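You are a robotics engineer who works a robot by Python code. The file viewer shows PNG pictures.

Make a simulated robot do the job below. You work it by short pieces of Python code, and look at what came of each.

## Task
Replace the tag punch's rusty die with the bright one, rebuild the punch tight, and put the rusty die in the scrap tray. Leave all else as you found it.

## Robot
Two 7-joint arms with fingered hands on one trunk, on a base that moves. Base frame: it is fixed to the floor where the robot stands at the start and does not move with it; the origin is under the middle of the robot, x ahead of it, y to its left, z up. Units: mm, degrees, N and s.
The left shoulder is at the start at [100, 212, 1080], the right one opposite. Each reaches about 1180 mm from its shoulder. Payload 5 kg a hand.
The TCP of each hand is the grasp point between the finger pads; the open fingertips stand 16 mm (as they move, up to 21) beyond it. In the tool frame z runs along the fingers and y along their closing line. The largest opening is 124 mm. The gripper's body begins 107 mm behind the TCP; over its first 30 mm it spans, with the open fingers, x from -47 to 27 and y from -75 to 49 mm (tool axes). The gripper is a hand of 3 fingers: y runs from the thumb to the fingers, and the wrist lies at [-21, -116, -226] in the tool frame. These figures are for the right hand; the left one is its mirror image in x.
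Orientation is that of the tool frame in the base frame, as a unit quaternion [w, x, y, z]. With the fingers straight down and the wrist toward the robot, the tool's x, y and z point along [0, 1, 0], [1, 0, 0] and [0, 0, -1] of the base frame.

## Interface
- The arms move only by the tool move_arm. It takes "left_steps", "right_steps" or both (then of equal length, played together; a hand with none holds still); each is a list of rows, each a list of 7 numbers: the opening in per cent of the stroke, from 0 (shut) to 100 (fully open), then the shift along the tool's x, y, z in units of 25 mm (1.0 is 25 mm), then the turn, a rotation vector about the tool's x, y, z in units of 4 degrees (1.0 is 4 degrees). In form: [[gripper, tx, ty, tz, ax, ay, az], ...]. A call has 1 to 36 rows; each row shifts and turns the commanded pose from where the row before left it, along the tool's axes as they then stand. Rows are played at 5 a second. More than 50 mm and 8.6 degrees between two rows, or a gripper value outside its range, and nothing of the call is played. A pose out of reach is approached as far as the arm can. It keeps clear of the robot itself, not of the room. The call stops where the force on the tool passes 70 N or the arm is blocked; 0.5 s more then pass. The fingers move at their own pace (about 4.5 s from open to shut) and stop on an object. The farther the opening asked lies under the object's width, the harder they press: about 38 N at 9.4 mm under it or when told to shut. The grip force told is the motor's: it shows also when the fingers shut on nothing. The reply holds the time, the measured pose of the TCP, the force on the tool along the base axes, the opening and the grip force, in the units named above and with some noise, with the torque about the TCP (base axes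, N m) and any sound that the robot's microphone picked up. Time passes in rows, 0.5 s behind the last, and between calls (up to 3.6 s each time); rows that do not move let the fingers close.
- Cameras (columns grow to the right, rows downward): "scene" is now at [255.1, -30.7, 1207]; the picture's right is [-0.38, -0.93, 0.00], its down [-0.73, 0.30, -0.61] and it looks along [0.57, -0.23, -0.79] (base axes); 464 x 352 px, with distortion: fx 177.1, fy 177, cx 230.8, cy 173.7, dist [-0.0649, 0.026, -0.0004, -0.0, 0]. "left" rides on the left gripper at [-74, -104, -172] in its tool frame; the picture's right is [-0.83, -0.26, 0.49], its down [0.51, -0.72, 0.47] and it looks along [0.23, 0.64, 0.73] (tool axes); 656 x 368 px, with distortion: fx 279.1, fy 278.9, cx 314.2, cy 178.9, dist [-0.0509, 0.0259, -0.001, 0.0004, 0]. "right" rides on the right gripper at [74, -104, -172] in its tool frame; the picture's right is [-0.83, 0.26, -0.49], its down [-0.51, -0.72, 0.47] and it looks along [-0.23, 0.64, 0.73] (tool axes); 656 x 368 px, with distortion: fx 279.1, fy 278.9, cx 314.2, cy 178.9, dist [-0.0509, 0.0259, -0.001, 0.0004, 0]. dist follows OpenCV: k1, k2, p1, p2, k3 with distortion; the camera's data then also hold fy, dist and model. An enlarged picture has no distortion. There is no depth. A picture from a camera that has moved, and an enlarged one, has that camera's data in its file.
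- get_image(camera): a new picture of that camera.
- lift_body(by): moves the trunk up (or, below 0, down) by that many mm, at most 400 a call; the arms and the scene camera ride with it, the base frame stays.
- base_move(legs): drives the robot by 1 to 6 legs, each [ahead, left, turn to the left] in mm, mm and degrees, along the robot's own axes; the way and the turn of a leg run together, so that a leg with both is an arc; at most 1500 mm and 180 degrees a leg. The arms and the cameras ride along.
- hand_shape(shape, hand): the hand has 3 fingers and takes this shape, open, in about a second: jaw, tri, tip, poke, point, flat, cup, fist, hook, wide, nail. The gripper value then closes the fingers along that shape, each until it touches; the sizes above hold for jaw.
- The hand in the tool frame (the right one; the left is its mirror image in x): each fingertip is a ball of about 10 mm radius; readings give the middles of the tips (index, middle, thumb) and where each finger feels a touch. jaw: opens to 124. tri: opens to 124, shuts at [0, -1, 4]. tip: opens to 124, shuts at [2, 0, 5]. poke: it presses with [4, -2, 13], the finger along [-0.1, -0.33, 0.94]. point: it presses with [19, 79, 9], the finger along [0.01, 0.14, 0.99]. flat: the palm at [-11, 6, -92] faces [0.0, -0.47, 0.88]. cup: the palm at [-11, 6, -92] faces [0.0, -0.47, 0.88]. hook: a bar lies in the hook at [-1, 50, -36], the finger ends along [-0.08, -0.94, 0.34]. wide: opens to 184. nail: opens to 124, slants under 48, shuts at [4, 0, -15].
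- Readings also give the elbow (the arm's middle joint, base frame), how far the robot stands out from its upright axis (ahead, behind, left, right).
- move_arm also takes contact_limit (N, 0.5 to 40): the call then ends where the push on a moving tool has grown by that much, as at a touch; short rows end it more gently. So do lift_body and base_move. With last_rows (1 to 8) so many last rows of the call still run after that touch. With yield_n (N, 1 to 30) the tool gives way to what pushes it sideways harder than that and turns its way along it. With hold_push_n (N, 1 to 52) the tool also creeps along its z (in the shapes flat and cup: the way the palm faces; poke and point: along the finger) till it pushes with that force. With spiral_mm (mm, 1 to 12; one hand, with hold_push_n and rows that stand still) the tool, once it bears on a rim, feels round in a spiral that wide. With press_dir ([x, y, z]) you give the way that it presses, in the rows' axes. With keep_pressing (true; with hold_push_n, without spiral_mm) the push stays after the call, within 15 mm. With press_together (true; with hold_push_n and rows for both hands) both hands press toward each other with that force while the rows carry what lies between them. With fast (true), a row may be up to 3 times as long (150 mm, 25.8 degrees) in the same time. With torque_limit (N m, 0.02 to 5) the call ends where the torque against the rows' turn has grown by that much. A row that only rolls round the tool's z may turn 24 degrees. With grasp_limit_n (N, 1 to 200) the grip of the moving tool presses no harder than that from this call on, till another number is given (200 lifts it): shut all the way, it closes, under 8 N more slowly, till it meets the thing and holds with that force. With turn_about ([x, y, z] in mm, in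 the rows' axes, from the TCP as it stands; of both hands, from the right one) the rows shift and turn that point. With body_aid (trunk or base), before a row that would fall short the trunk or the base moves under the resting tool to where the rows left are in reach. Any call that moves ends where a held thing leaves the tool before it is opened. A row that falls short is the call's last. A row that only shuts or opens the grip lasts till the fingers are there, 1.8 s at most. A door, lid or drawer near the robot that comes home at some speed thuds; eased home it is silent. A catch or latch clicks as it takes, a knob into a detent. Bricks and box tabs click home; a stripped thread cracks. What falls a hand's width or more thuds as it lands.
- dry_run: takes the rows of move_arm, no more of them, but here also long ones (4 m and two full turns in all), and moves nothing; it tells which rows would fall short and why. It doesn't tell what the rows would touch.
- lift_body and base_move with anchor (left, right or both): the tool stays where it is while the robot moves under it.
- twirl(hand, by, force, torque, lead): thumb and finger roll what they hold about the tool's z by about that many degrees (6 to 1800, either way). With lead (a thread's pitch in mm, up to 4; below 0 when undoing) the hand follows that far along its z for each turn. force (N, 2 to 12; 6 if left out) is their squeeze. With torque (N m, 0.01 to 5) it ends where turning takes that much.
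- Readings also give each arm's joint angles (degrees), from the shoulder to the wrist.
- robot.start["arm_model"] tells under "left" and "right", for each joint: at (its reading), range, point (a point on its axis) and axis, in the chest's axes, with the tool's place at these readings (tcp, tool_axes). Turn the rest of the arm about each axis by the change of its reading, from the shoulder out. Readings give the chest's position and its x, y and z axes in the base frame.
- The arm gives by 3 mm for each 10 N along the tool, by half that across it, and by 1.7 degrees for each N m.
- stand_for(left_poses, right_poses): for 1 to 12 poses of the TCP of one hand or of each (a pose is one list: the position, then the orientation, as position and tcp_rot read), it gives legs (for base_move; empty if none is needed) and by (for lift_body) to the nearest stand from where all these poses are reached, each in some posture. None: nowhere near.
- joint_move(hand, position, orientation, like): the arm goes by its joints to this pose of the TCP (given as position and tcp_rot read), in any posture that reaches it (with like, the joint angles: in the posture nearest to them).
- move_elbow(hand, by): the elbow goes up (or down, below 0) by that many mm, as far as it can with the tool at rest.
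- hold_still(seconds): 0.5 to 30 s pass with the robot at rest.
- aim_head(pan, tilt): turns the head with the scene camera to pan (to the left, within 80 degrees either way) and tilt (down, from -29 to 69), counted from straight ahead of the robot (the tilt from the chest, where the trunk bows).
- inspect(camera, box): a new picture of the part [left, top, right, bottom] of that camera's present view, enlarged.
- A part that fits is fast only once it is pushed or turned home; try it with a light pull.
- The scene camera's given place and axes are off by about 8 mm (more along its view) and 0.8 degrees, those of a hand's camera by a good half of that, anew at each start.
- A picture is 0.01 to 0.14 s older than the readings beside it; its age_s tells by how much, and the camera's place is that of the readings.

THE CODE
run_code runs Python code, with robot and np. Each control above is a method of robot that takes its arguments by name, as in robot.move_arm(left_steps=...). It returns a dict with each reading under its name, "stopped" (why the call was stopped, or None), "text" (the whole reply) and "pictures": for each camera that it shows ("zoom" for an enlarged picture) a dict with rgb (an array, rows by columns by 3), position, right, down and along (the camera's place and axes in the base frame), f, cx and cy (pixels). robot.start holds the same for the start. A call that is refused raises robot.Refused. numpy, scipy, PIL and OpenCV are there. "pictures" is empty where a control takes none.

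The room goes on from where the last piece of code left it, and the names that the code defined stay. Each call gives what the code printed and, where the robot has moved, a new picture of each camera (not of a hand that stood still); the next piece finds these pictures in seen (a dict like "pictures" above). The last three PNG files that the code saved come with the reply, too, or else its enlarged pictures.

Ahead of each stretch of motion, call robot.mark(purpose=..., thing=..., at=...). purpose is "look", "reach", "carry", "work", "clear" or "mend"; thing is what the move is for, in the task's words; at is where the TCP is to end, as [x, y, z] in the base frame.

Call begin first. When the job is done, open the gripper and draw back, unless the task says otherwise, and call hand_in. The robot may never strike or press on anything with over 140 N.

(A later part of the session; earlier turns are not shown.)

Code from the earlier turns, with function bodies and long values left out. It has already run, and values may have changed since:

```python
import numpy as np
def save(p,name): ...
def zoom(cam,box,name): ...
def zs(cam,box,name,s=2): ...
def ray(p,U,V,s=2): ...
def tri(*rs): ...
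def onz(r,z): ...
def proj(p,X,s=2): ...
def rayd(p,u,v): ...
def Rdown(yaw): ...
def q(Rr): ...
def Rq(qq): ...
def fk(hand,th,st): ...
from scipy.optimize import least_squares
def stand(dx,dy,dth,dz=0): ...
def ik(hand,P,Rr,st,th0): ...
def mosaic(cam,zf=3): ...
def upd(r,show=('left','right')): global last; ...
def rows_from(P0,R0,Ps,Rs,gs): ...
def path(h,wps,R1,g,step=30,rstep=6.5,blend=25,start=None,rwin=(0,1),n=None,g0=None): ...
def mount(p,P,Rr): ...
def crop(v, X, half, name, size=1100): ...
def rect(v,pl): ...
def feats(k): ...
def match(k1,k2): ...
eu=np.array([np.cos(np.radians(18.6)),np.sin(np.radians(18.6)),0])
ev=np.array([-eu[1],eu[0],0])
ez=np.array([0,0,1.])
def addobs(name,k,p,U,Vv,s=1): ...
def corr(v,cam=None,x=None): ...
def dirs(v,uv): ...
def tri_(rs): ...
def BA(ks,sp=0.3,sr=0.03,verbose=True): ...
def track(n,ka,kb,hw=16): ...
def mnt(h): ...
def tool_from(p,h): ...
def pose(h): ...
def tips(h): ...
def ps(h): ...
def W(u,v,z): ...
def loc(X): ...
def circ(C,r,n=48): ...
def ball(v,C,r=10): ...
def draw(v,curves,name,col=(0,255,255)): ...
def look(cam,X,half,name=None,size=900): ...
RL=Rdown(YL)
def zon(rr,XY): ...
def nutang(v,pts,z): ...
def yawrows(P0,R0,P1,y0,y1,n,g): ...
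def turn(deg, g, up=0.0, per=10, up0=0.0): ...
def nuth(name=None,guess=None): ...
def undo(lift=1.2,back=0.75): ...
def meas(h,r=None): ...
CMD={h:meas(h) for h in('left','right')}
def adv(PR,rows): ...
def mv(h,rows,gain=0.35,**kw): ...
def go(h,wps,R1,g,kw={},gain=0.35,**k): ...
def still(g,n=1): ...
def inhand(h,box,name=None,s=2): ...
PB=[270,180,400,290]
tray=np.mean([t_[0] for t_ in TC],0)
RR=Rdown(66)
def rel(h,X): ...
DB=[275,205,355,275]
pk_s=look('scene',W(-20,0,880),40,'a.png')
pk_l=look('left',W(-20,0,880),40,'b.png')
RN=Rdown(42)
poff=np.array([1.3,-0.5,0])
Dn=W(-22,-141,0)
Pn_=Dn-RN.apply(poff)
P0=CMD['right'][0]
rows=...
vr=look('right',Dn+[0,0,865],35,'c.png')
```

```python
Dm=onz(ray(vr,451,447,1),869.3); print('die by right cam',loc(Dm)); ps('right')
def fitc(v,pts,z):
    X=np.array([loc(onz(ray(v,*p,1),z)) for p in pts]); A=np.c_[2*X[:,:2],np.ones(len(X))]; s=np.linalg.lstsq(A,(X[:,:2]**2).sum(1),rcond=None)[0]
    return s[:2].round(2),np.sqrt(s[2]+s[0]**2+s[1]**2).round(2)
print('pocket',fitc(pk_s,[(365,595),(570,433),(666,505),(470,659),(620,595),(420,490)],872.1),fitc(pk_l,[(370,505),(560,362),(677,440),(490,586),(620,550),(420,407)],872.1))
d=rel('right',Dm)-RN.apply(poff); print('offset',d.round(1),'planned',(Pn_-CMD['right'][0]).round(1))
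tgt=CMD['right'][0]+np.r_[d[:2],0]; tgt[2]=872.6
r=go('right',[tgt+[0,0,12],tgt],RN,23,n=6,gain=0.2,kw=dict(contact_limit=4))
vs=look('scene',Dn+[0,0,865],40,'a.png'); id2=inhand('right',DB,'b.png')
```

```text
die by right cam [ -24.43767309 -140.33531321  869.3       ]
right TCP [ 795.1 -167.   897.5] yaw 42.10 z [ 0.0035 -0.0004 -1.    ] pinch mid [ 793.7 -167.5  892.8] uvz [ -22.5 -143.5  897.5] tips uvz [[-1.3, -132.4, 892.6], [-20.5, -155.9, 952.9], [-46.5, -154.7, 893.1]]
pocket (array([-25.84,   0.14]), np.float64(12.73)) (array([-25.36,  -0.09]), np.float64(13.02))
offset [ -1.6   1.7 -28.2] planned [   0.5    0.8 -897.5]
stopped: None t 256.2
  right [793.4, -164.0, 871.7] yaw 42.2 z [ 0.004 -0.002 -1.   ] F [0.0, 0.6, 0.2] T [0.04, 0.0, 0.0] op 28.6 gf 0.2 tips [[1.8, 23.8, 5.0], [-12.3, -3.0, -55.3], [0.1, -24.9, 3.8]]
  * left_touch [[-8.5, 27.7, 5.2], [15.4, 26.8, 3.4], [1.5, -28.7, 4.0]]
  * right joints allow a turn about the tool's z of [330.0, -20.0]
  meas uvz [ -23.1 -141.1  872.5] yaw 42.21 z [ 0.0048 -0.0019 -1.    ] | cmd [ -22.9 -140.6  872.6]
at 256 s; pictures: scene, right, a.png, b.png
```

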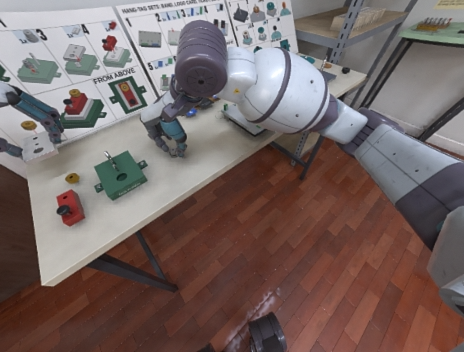

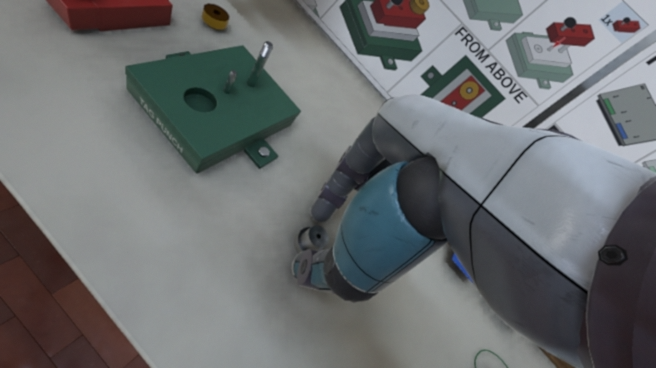

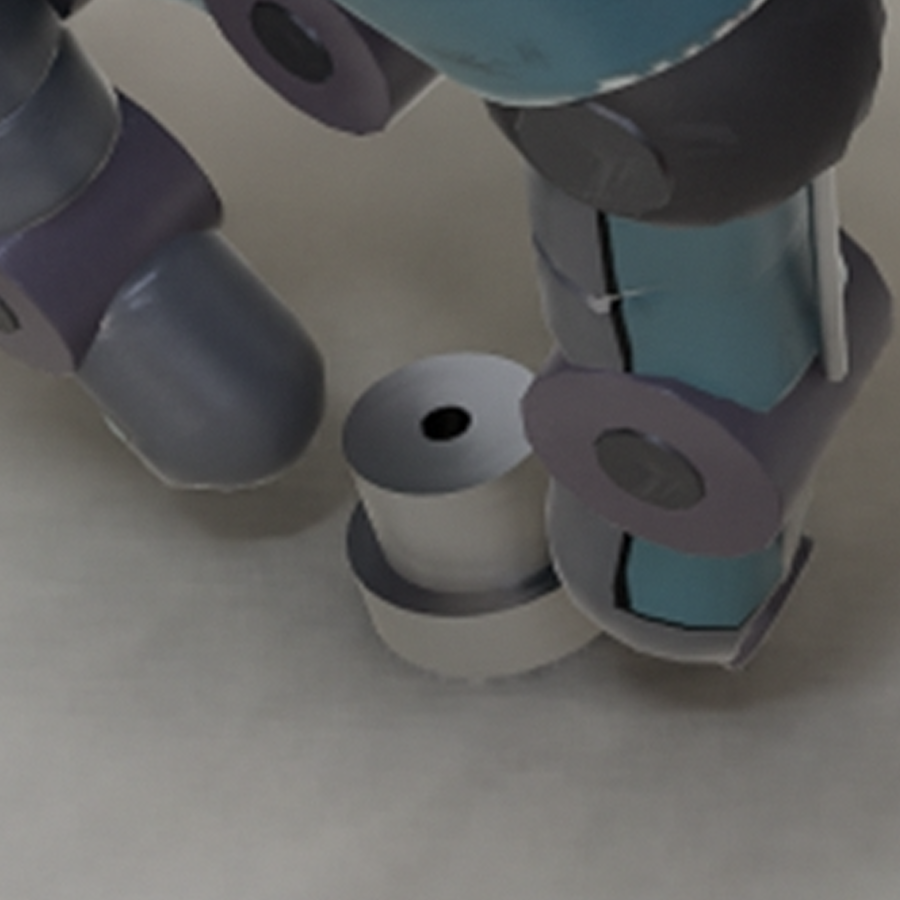

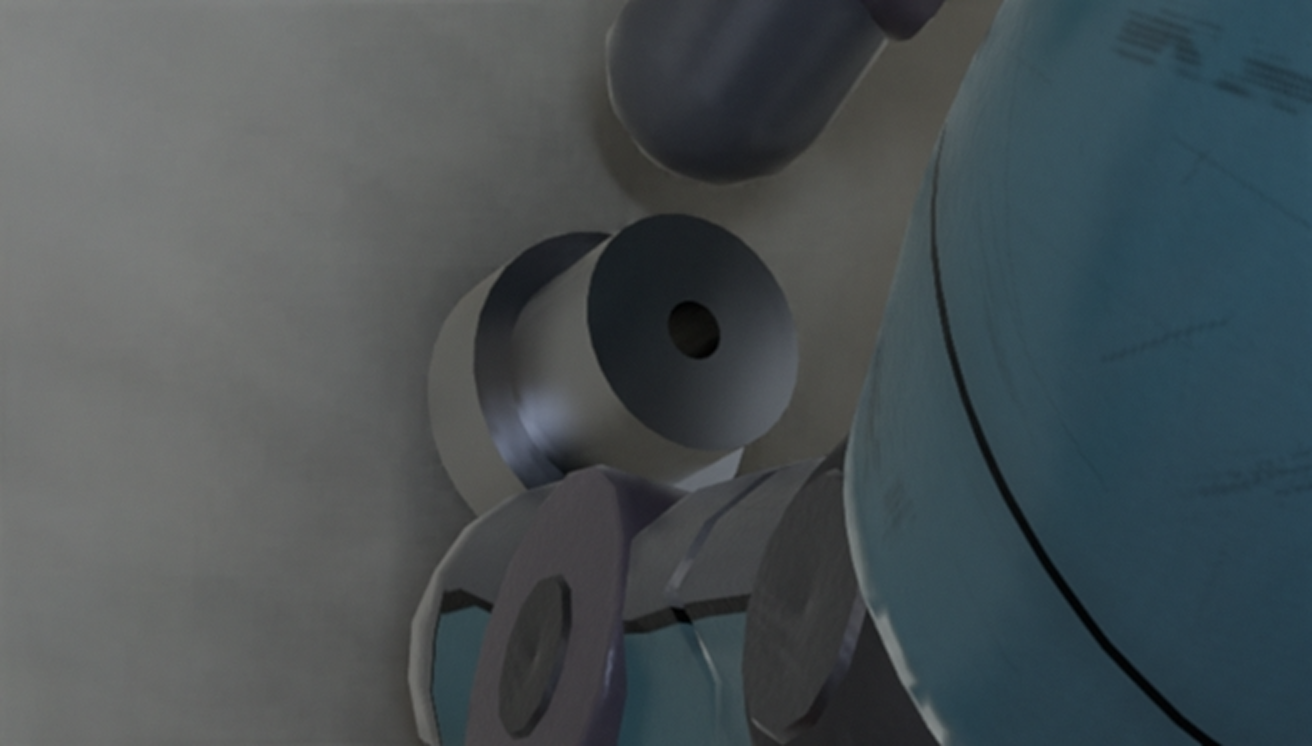

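```python
r=mv('right',still(0,2),gain=0,grasp_limit_n=10)
id3=inhand('right',DB)
Pk=W(-26,0,0); Pp=Pk-RR.apply([1.2,-0.5,0])
robot.mark(purpose='carry',thing='bright die',at=(Pp+[0,0,889.5]).tolist())
if 10<r['right_opening']<21:
    P0=CMD['right'][0]
    r=go('right',[[P0[0],P0[1],930],Pp+[0,0,930],Pp+[0,0,900]],RR,0,step=18,blend=25)
id4=inhand('right',DB,'a.png'); vs=look('scene',W(-20,0,880),40,'b.png'); vl=look('left',W(-20,0,880),40,'c.png')
```

```text
stopped: None t 257.9
  right [793.5, -164.0, 872.0] yaw 42.2 z [ 0.004  0.    -1.   ] F [0.9, 0.1, 0.2] T [0.04, 0.01, -0.02] op 10.1 gf 9.7 tips [[3.1, 15.3, 5.7], [-13.2, -4.6, -66.2], [-0.4, -16.7, 3.7]]
  * left_mean force [-0.12, 0.18, -1.47]
  * left_touch [[-7.7, 26.7, 5.0], [15.4, 25.9, 3.9], [-0.4, -28.8, 4.3]]
  * right_mean force [0.2, 0.01, 0.12]
  * right_touch [[2.5, 8.7, 5.1], None, [1.1, -8.9, 4.4]]
  * right joints allow a turn about the tool's z of [330.0, -20.0]
  meas uvz [ -23.1 -141.2  872.7] yaw 42.20 z [ 0.0054 -0.0007 -1.    ] | cmd [ -22.9 -140.6  872.6]
stopped: None t 261.2
  right [747.1, -31.0, 897.6] yaw 66.1 z [ 0.003  0.004 -1.   ] F [0.3, -0.9, -0.5] T [0.02, 0.0, 0.0] op 9.5 gf 10.0 tips [[3.1, 15.3, 5.7], [-12.8, -2.4, -70.6], [1.0, -16.9, 3.6]]
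  * left_touch [[-8.0, 26.4, 4.6], [15.2, 26.1, 4.2], [-0.1, -29.3, 3.6]]
  * right_touch [[1.1, 8.5, 5.6], None, [1.0, -8.7, 4.0]]
  * right joints allow a turn about the tool's z of [350.0, -10.0]
  meas uvz [-25.1  -0.2 897.9] yaw 65.99 z [ 0.0023  0.003  -1.    ] | cmd [-24.9  -0.4 899.3]
at 261 s; pictures: scene, right, a.png, b.png, c.png
```

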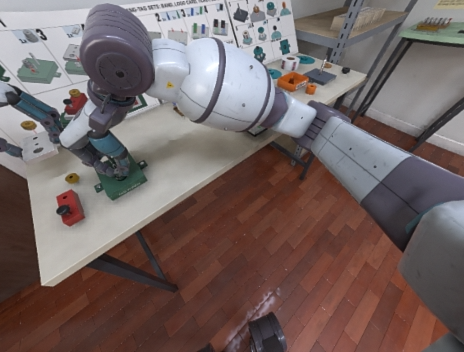

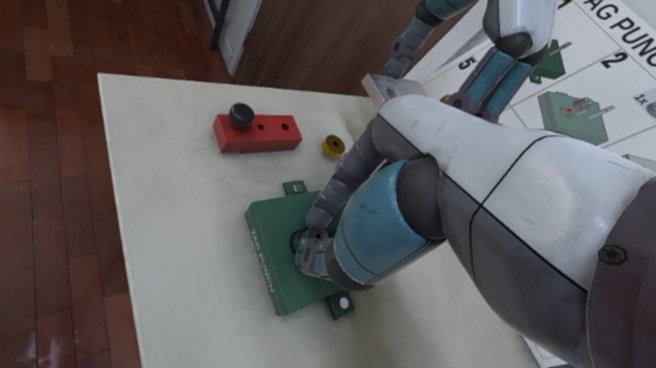

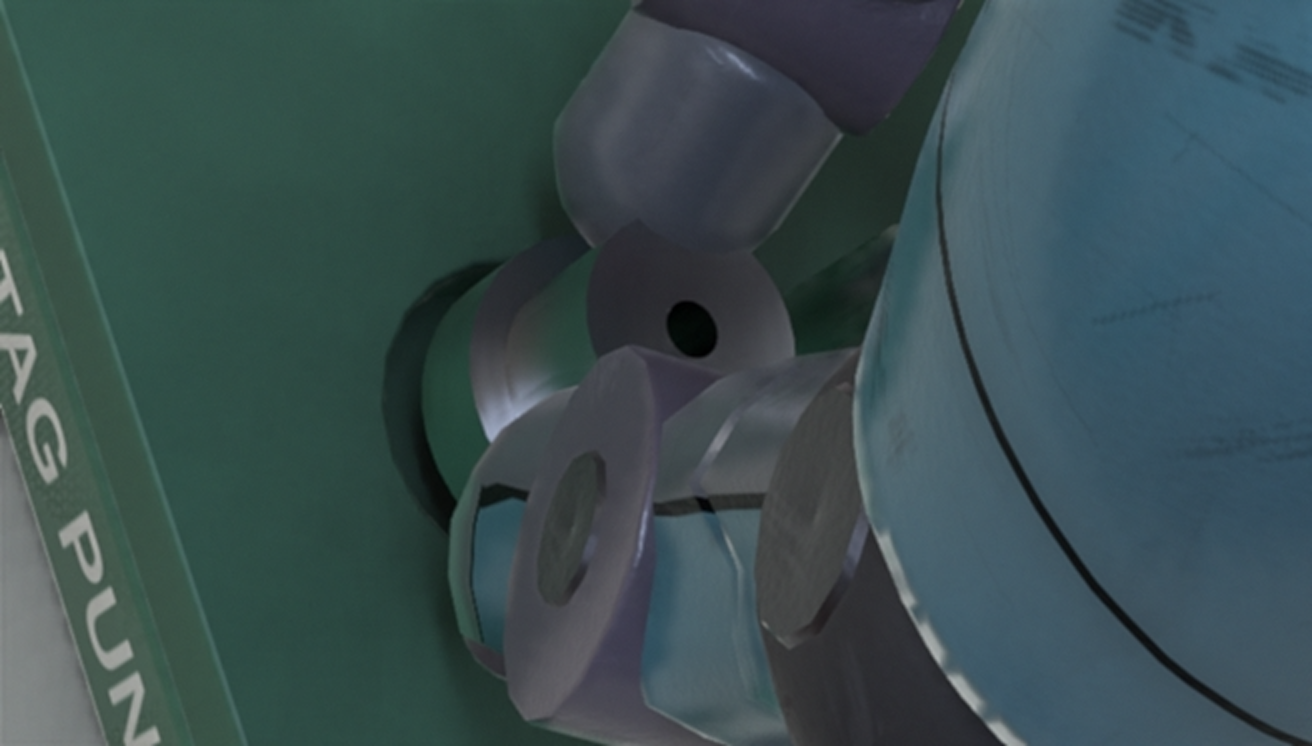

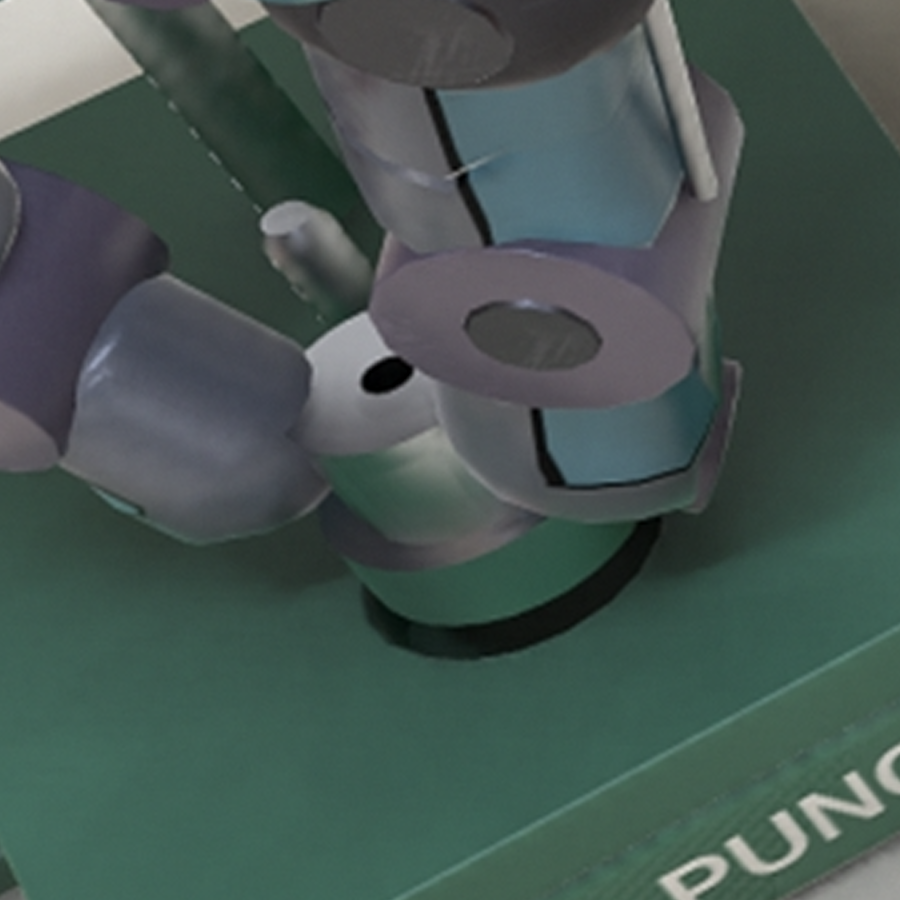

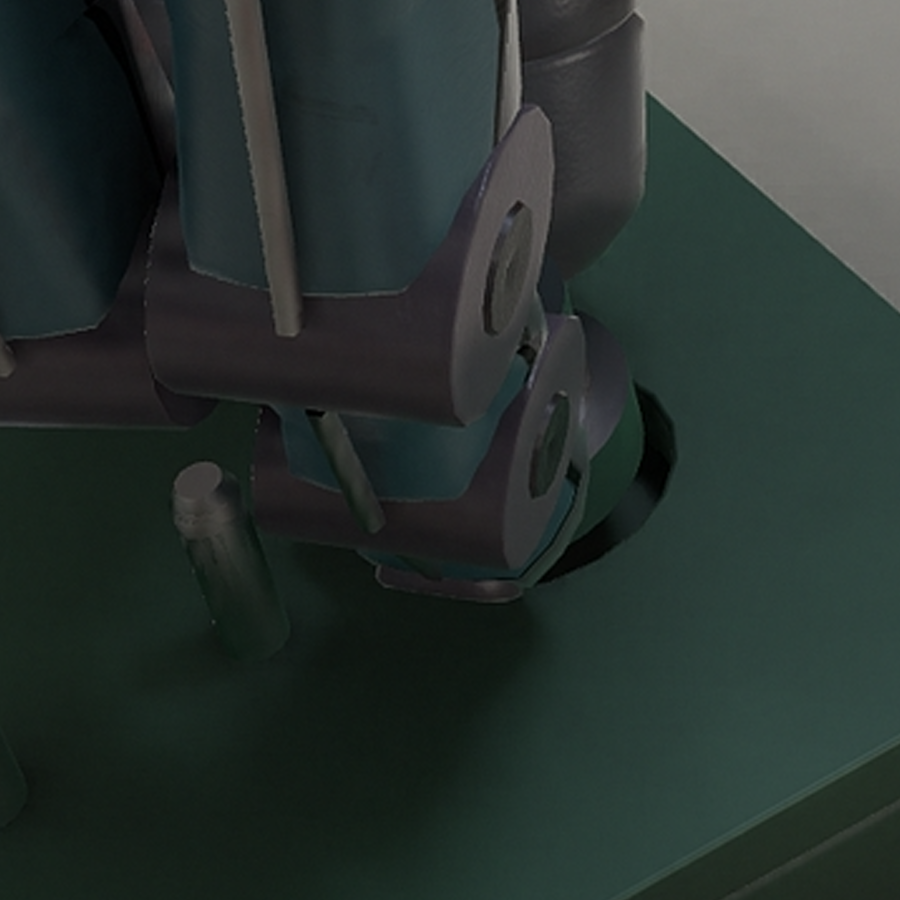

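```python
def world(z,PR):
    P,Rr=PR; o=dict(z); o.update(position=P+Rr.apply(z['position']),right=Rr.apply(z['right']),down=Rr.apply(z['down']),along=Rr.apply(z['along'])); return o
vr=world(id4,meas('right'))
sets=[(vs,[(361,600),(400,648),(470,659),(550,640),(620,592),(662,525)],[(375,600),(400,618),(450,625),(520,611),(590,572),(630,530)],(387,375)),
(vl,[(645,385),(677,445),(660,510),(610,558),(550,582)],[(640,410),(642,450),(625,497),(590,530)],None),
(vr,[(490,262),(430,288),(397,332),(383,395),(393,455),(420,500),(450,533)],[(470,292),(438,328),(423,385),(430,440),(455,490)],(692,328))]
def oz(v,p,z):
    o,d=ray(v,*p,1); return loc(o+d*(z-o[2])/d[2])[:2]
def f(x):
    out=[]
    for i,(v,pp,dp,top) in enumerate(sets):
        c=x[5+2*i:7+2*i]
        out+=[np.linalg.norm(oz(v,p,872.1)-c)-12.9 for p in pp]+[np.linalg.norm(oz(v,p,872.1+x[2])-c-x[:2])-12 for p in dp]
        out+=list((c-[-26,0])*0.1)
        if top: out+=list(oz(v,top,872.1+x[2]+19.3)-c-x[:2]-x[3:5])
    return np.r_[out,x[3:5]*0.2]
s=least_squares(f,[0,0,4,0,0]+[-26,0]*3); print(s.x.round(2),np.abs(s.fun).max())
```

```text
[  1.24  -0.73   2.2    0.66   0.11 -25.57   0.39 -25.17   0.39 -26.89   1.31] 0.3558556371073607
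at 261 s; pictures: none, as the robot has not moved
```

```python
def drows(h,ds,g):
    Rr=CMD[h][1]; return [[g]+(Rr.inv().apply(d[0]*eu+d[1]*ev+d[2]*ez)/25).tolist()+[0,0,0] for d in ds]
r=mv('right',drows('right',[(-1.25,0.65,-0.3),(0,0,-0.7)]+[(0,0,-1.5)]*8,0),contact_limit=3)
id5=inhand('right',DB,'a.png'); vs=look('scene',W(-20,0,880),40,'b.png'); vl=look('left',W(-20,0,880),40,'c.png')
```

```text
stopped: stopped in row 9 (right hand): the force on the tool changed by as much as was asked; the commanded pose now lies on the row's line, as far along as the tool got t 263.4
  right [746.9, -31.6, 890.9] yaw 66.1 z [ 0.003  0.004 -1.   ] F [0.2, 0.1, -0.2] T [0.02, 0.01, 0.0] op 11.8 gf 9.5 tips [[2.4, 15.1, 5.2], [-12.8, -2.4, -70.6], [0.5, -16.5, 3.1]]
  * left_touch [[-7.9, 27.2, 5.7], [14.9, 25.6, 3.8], [0.1, -28.8, 3.4]]
  * right_touch [[2.3, 9.1, 5.7], None, [1.0, -9.1, 4.5]]
  * right joints allow a turn about the tool's z of [350.0, -10.0]
  * stopped in row 9 (right hand) the force on the tool changed by as much as was asked; the commanded pose now lies on the row's line, as far along as the tool got
  meas uvz [-25.    0.1 890.7] yaw 66.00 z [ 0.0031  0.0028 -1.    ] | cmd [-25.    0.1 890.7]
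at 263 s; pictures: scene, right, a.png, b.png, c.png
```

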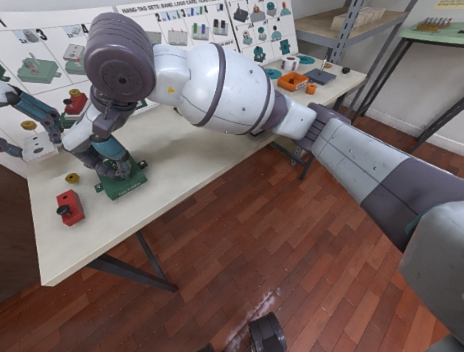

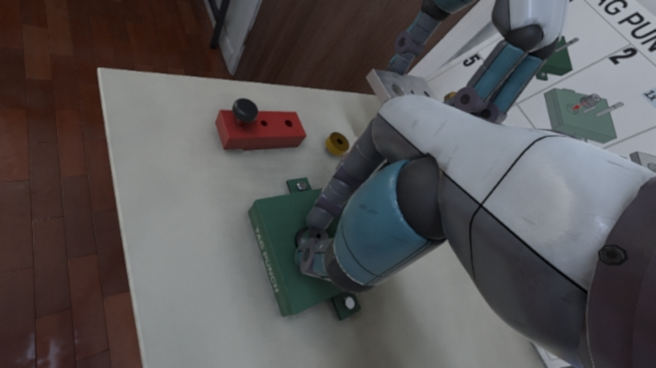

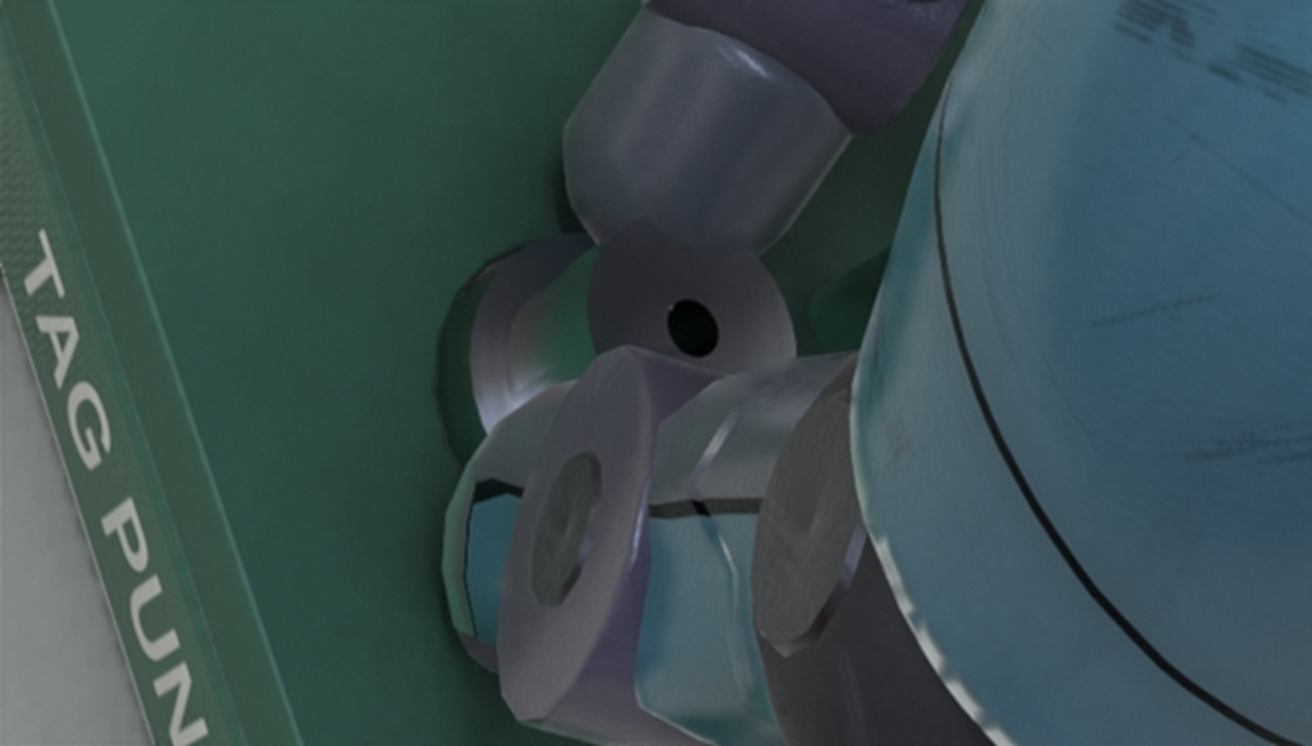

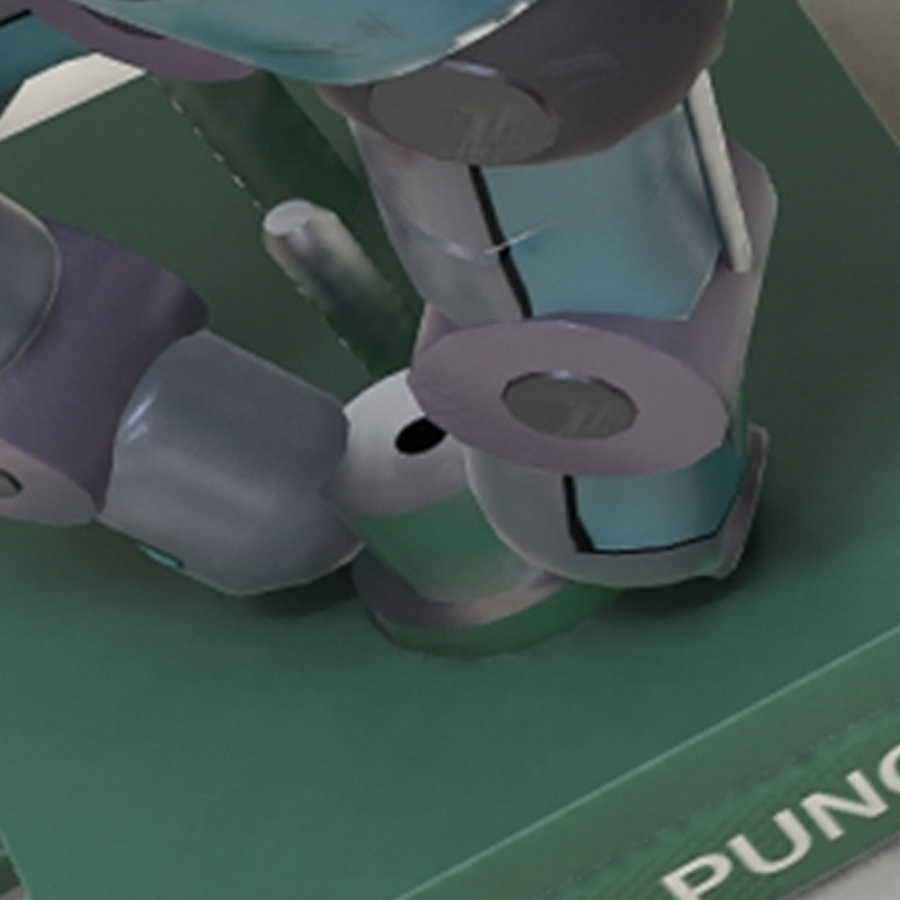

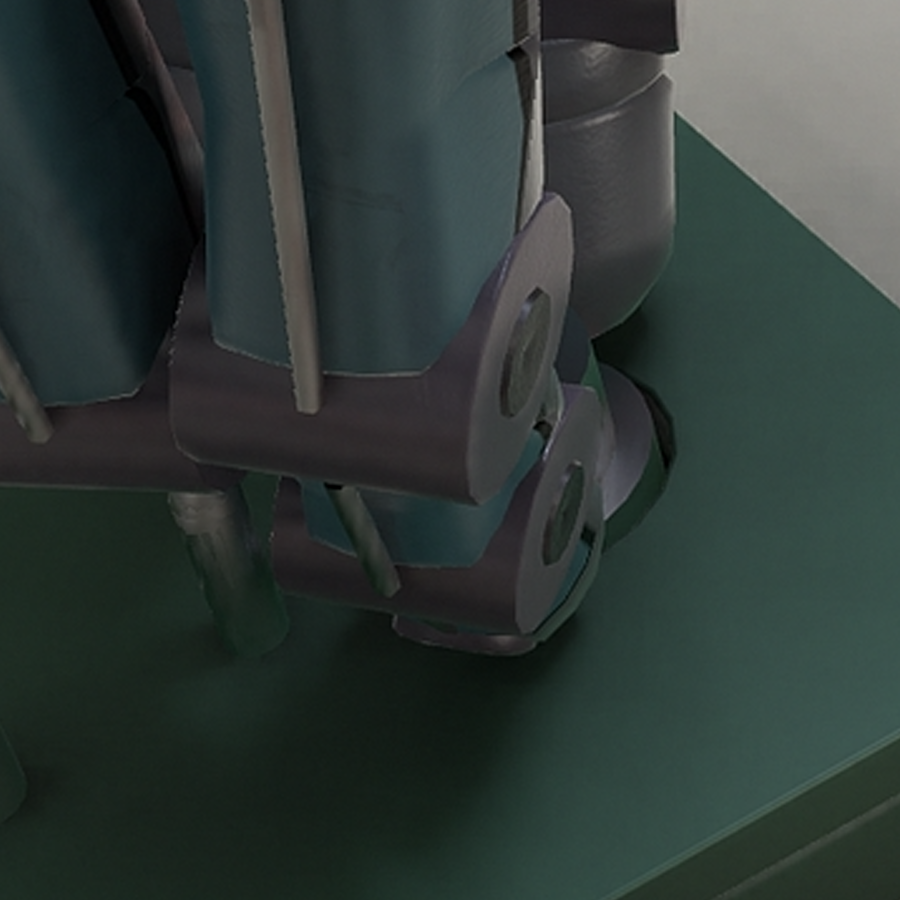

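```python
Park=W(20,-215,935)
robot.mark(purpose='clear',thing='bright die',at=Park.tolist())
r=mv('right',[[22,0,0,-0.4/25,0,0,0]]+still(22),gain=0)
P0=CMD['right'][0]
rows=path('right',[[P0[0],P0[1],940],Park],Rdown(42),24,start=CMD['right'],step=24,blend=22,rwin=(0.15,1))
print(robot.dry_run(right_steps=rows)['text'])
r=mv('right',rows)
vs=look('scene',W(-10,0,885),55,'a.png'); vl=look('left',W(-10,0,885),60,'b.png'); ih5=inhand('left',PB,'c.png')
```

```text
stopped: None t 265.3
  right [747.0, -31.6, 890.9] yaw 66.1 z [ 0.003  0.004 -1.   ] F [-0.3, 0.3, -1.0] T [0.01, 0.0, -0.01] op 28.0 gf 0.1 tips [[2.3, 23.6, 5.1], [-12.7, -3.5, -56.4], [1.1, -24.7, 3.5]]
  * left_touch [[-8.3, 27.0, 4.8], [15.3, 25.7, 3.8], [1.2, -29.2, 4.2]]
  * right joints allow a turn about the tool's z of [350.0, -10.0]
  meas uvz [-25.    0.1 890.7] yaw 66.00 z [ 0.0031  0.0025 -1.    ] | cmd [-25.    0.1 891.1]
every row is in reach
right fingertips at the last pose, as now bent (base frame): [[873.0, -204.0, 931.0], [863.0, -233.0, 993.0], [838.0, -238.0, 932.0]]
stopped: None t 268.2
  right [857.1, -221.3, 936.2] yaw 42.2 z [-0.007 -0.001 -1.   ] F [-0.7, 0.1, 0.7] T [0.0, -0.01, -0.02] op 29.7 gf 0.0 tips [[2.5, 25.0, 5.1], [-12.7, -3.5, -56.4], [0.3, -25.8, 4.0]]
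  * left_touch [[-8.6, 26.7, 5.1], [15.7, 26.9, 5.2], [0.5, -28.6, 3.4]]
  * right joints allow a turn about the tool's z of [340.0, -10.0]
  meas uvz [  18.8 -215.6  935.9] yaw 42.19 z [-0.0074 -0.002  -1.    ] | cmd [  19.6 -215.2  935.3]
at 268 s; pictures: scene, right, a.png, b.png, c.png
```

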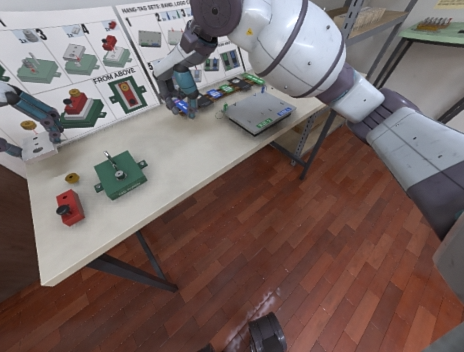

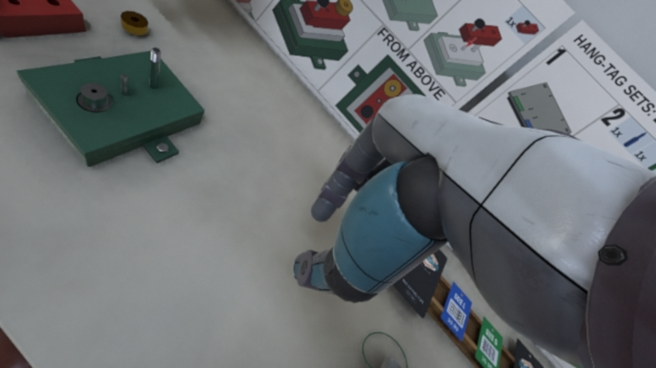

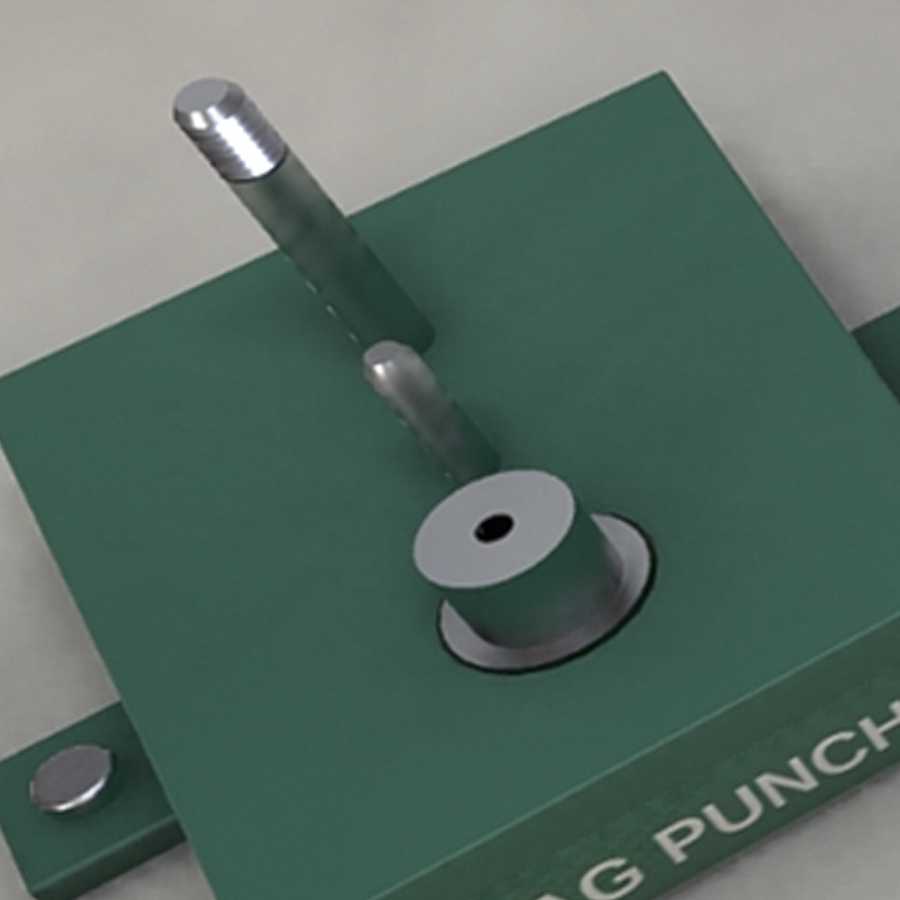

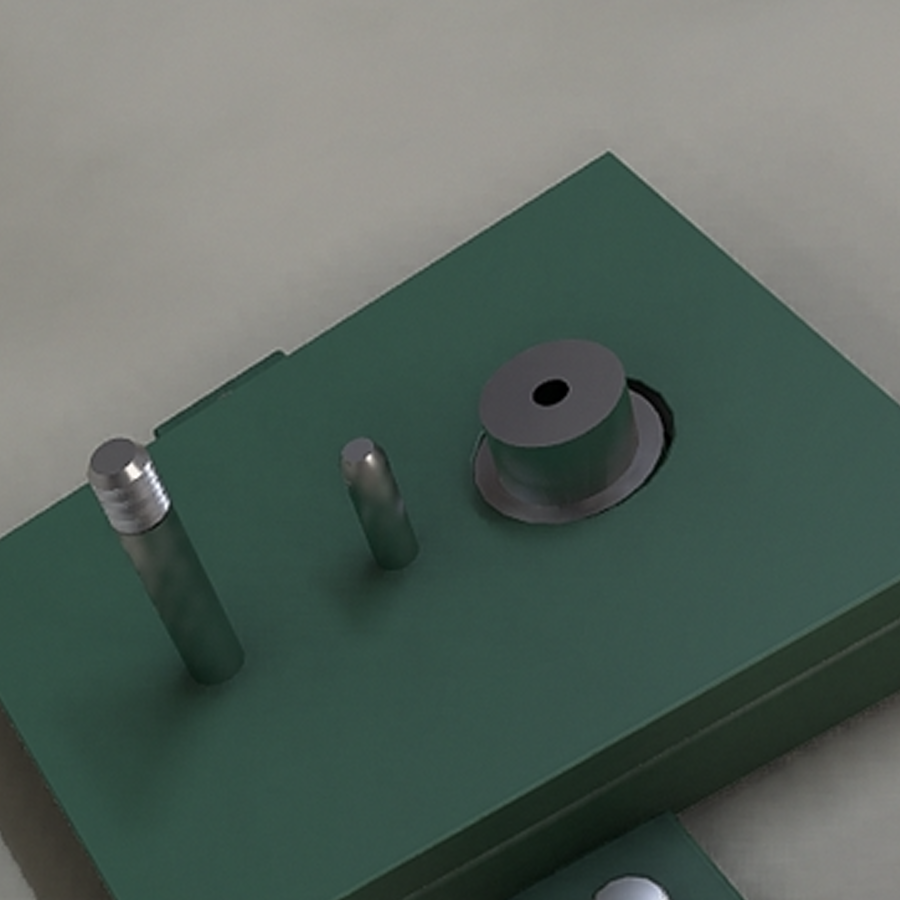

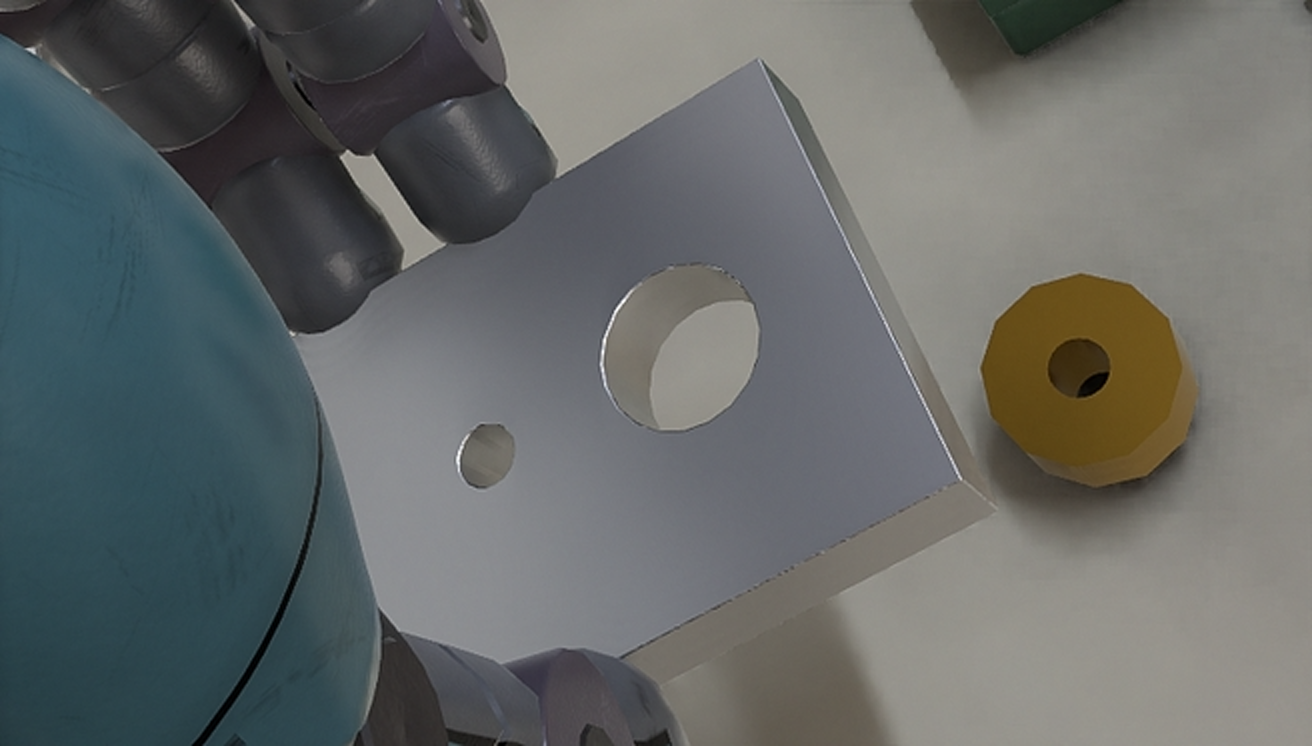

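```python
CX=W(0,0,905)
bare_s=look('scene',CX,75,size=1100); bare_r=look('right',CX,85,'c.png',size=1100)
robot.mark(purpose='carry',thing='plate of the tag punch',at=W(-0.5,-0.7,889.5).tolist())
r=go('left',[W(-0.6,-0.7,945),W(-0.6,-0.7,938)],RL,0,step=20,blend=5)
vs=look('scene',CX,75,'a.png',size=1100); vr=look('right',CX,85,'b.png',size=1100)
```

```text
stopped: None t 270.8
  left [770.3, -24.8, 938.6] yaw -71.4 z [ 0.002  0.002 -1.   ] F [-0.1, 0.6, -1.2] T [-0.01, 0.03, 0.02] op 48.4 gf 18.4 tips [[-8.1, 34.1, 4.8], [15.8, 34.1, 5.2], [0.9, -36.8, 3.0]]
  * left_touch [[-7.4, 27.4, 5.0], [15.8, 27.5, 4.7], [1.3, -28.9, 4.1]]
  * left joints allow a turn about the tool's z of [170.0, -160.0]
  meas uvz [ -0.7  -0.9 939. ] yaw -71.35 z [ 0.0018  0.0028 -1.    ] | cmd [ -0.6  -0.8 938.3]
at 271 s; pictures: scene, left, c.png, a.png, b.png
```

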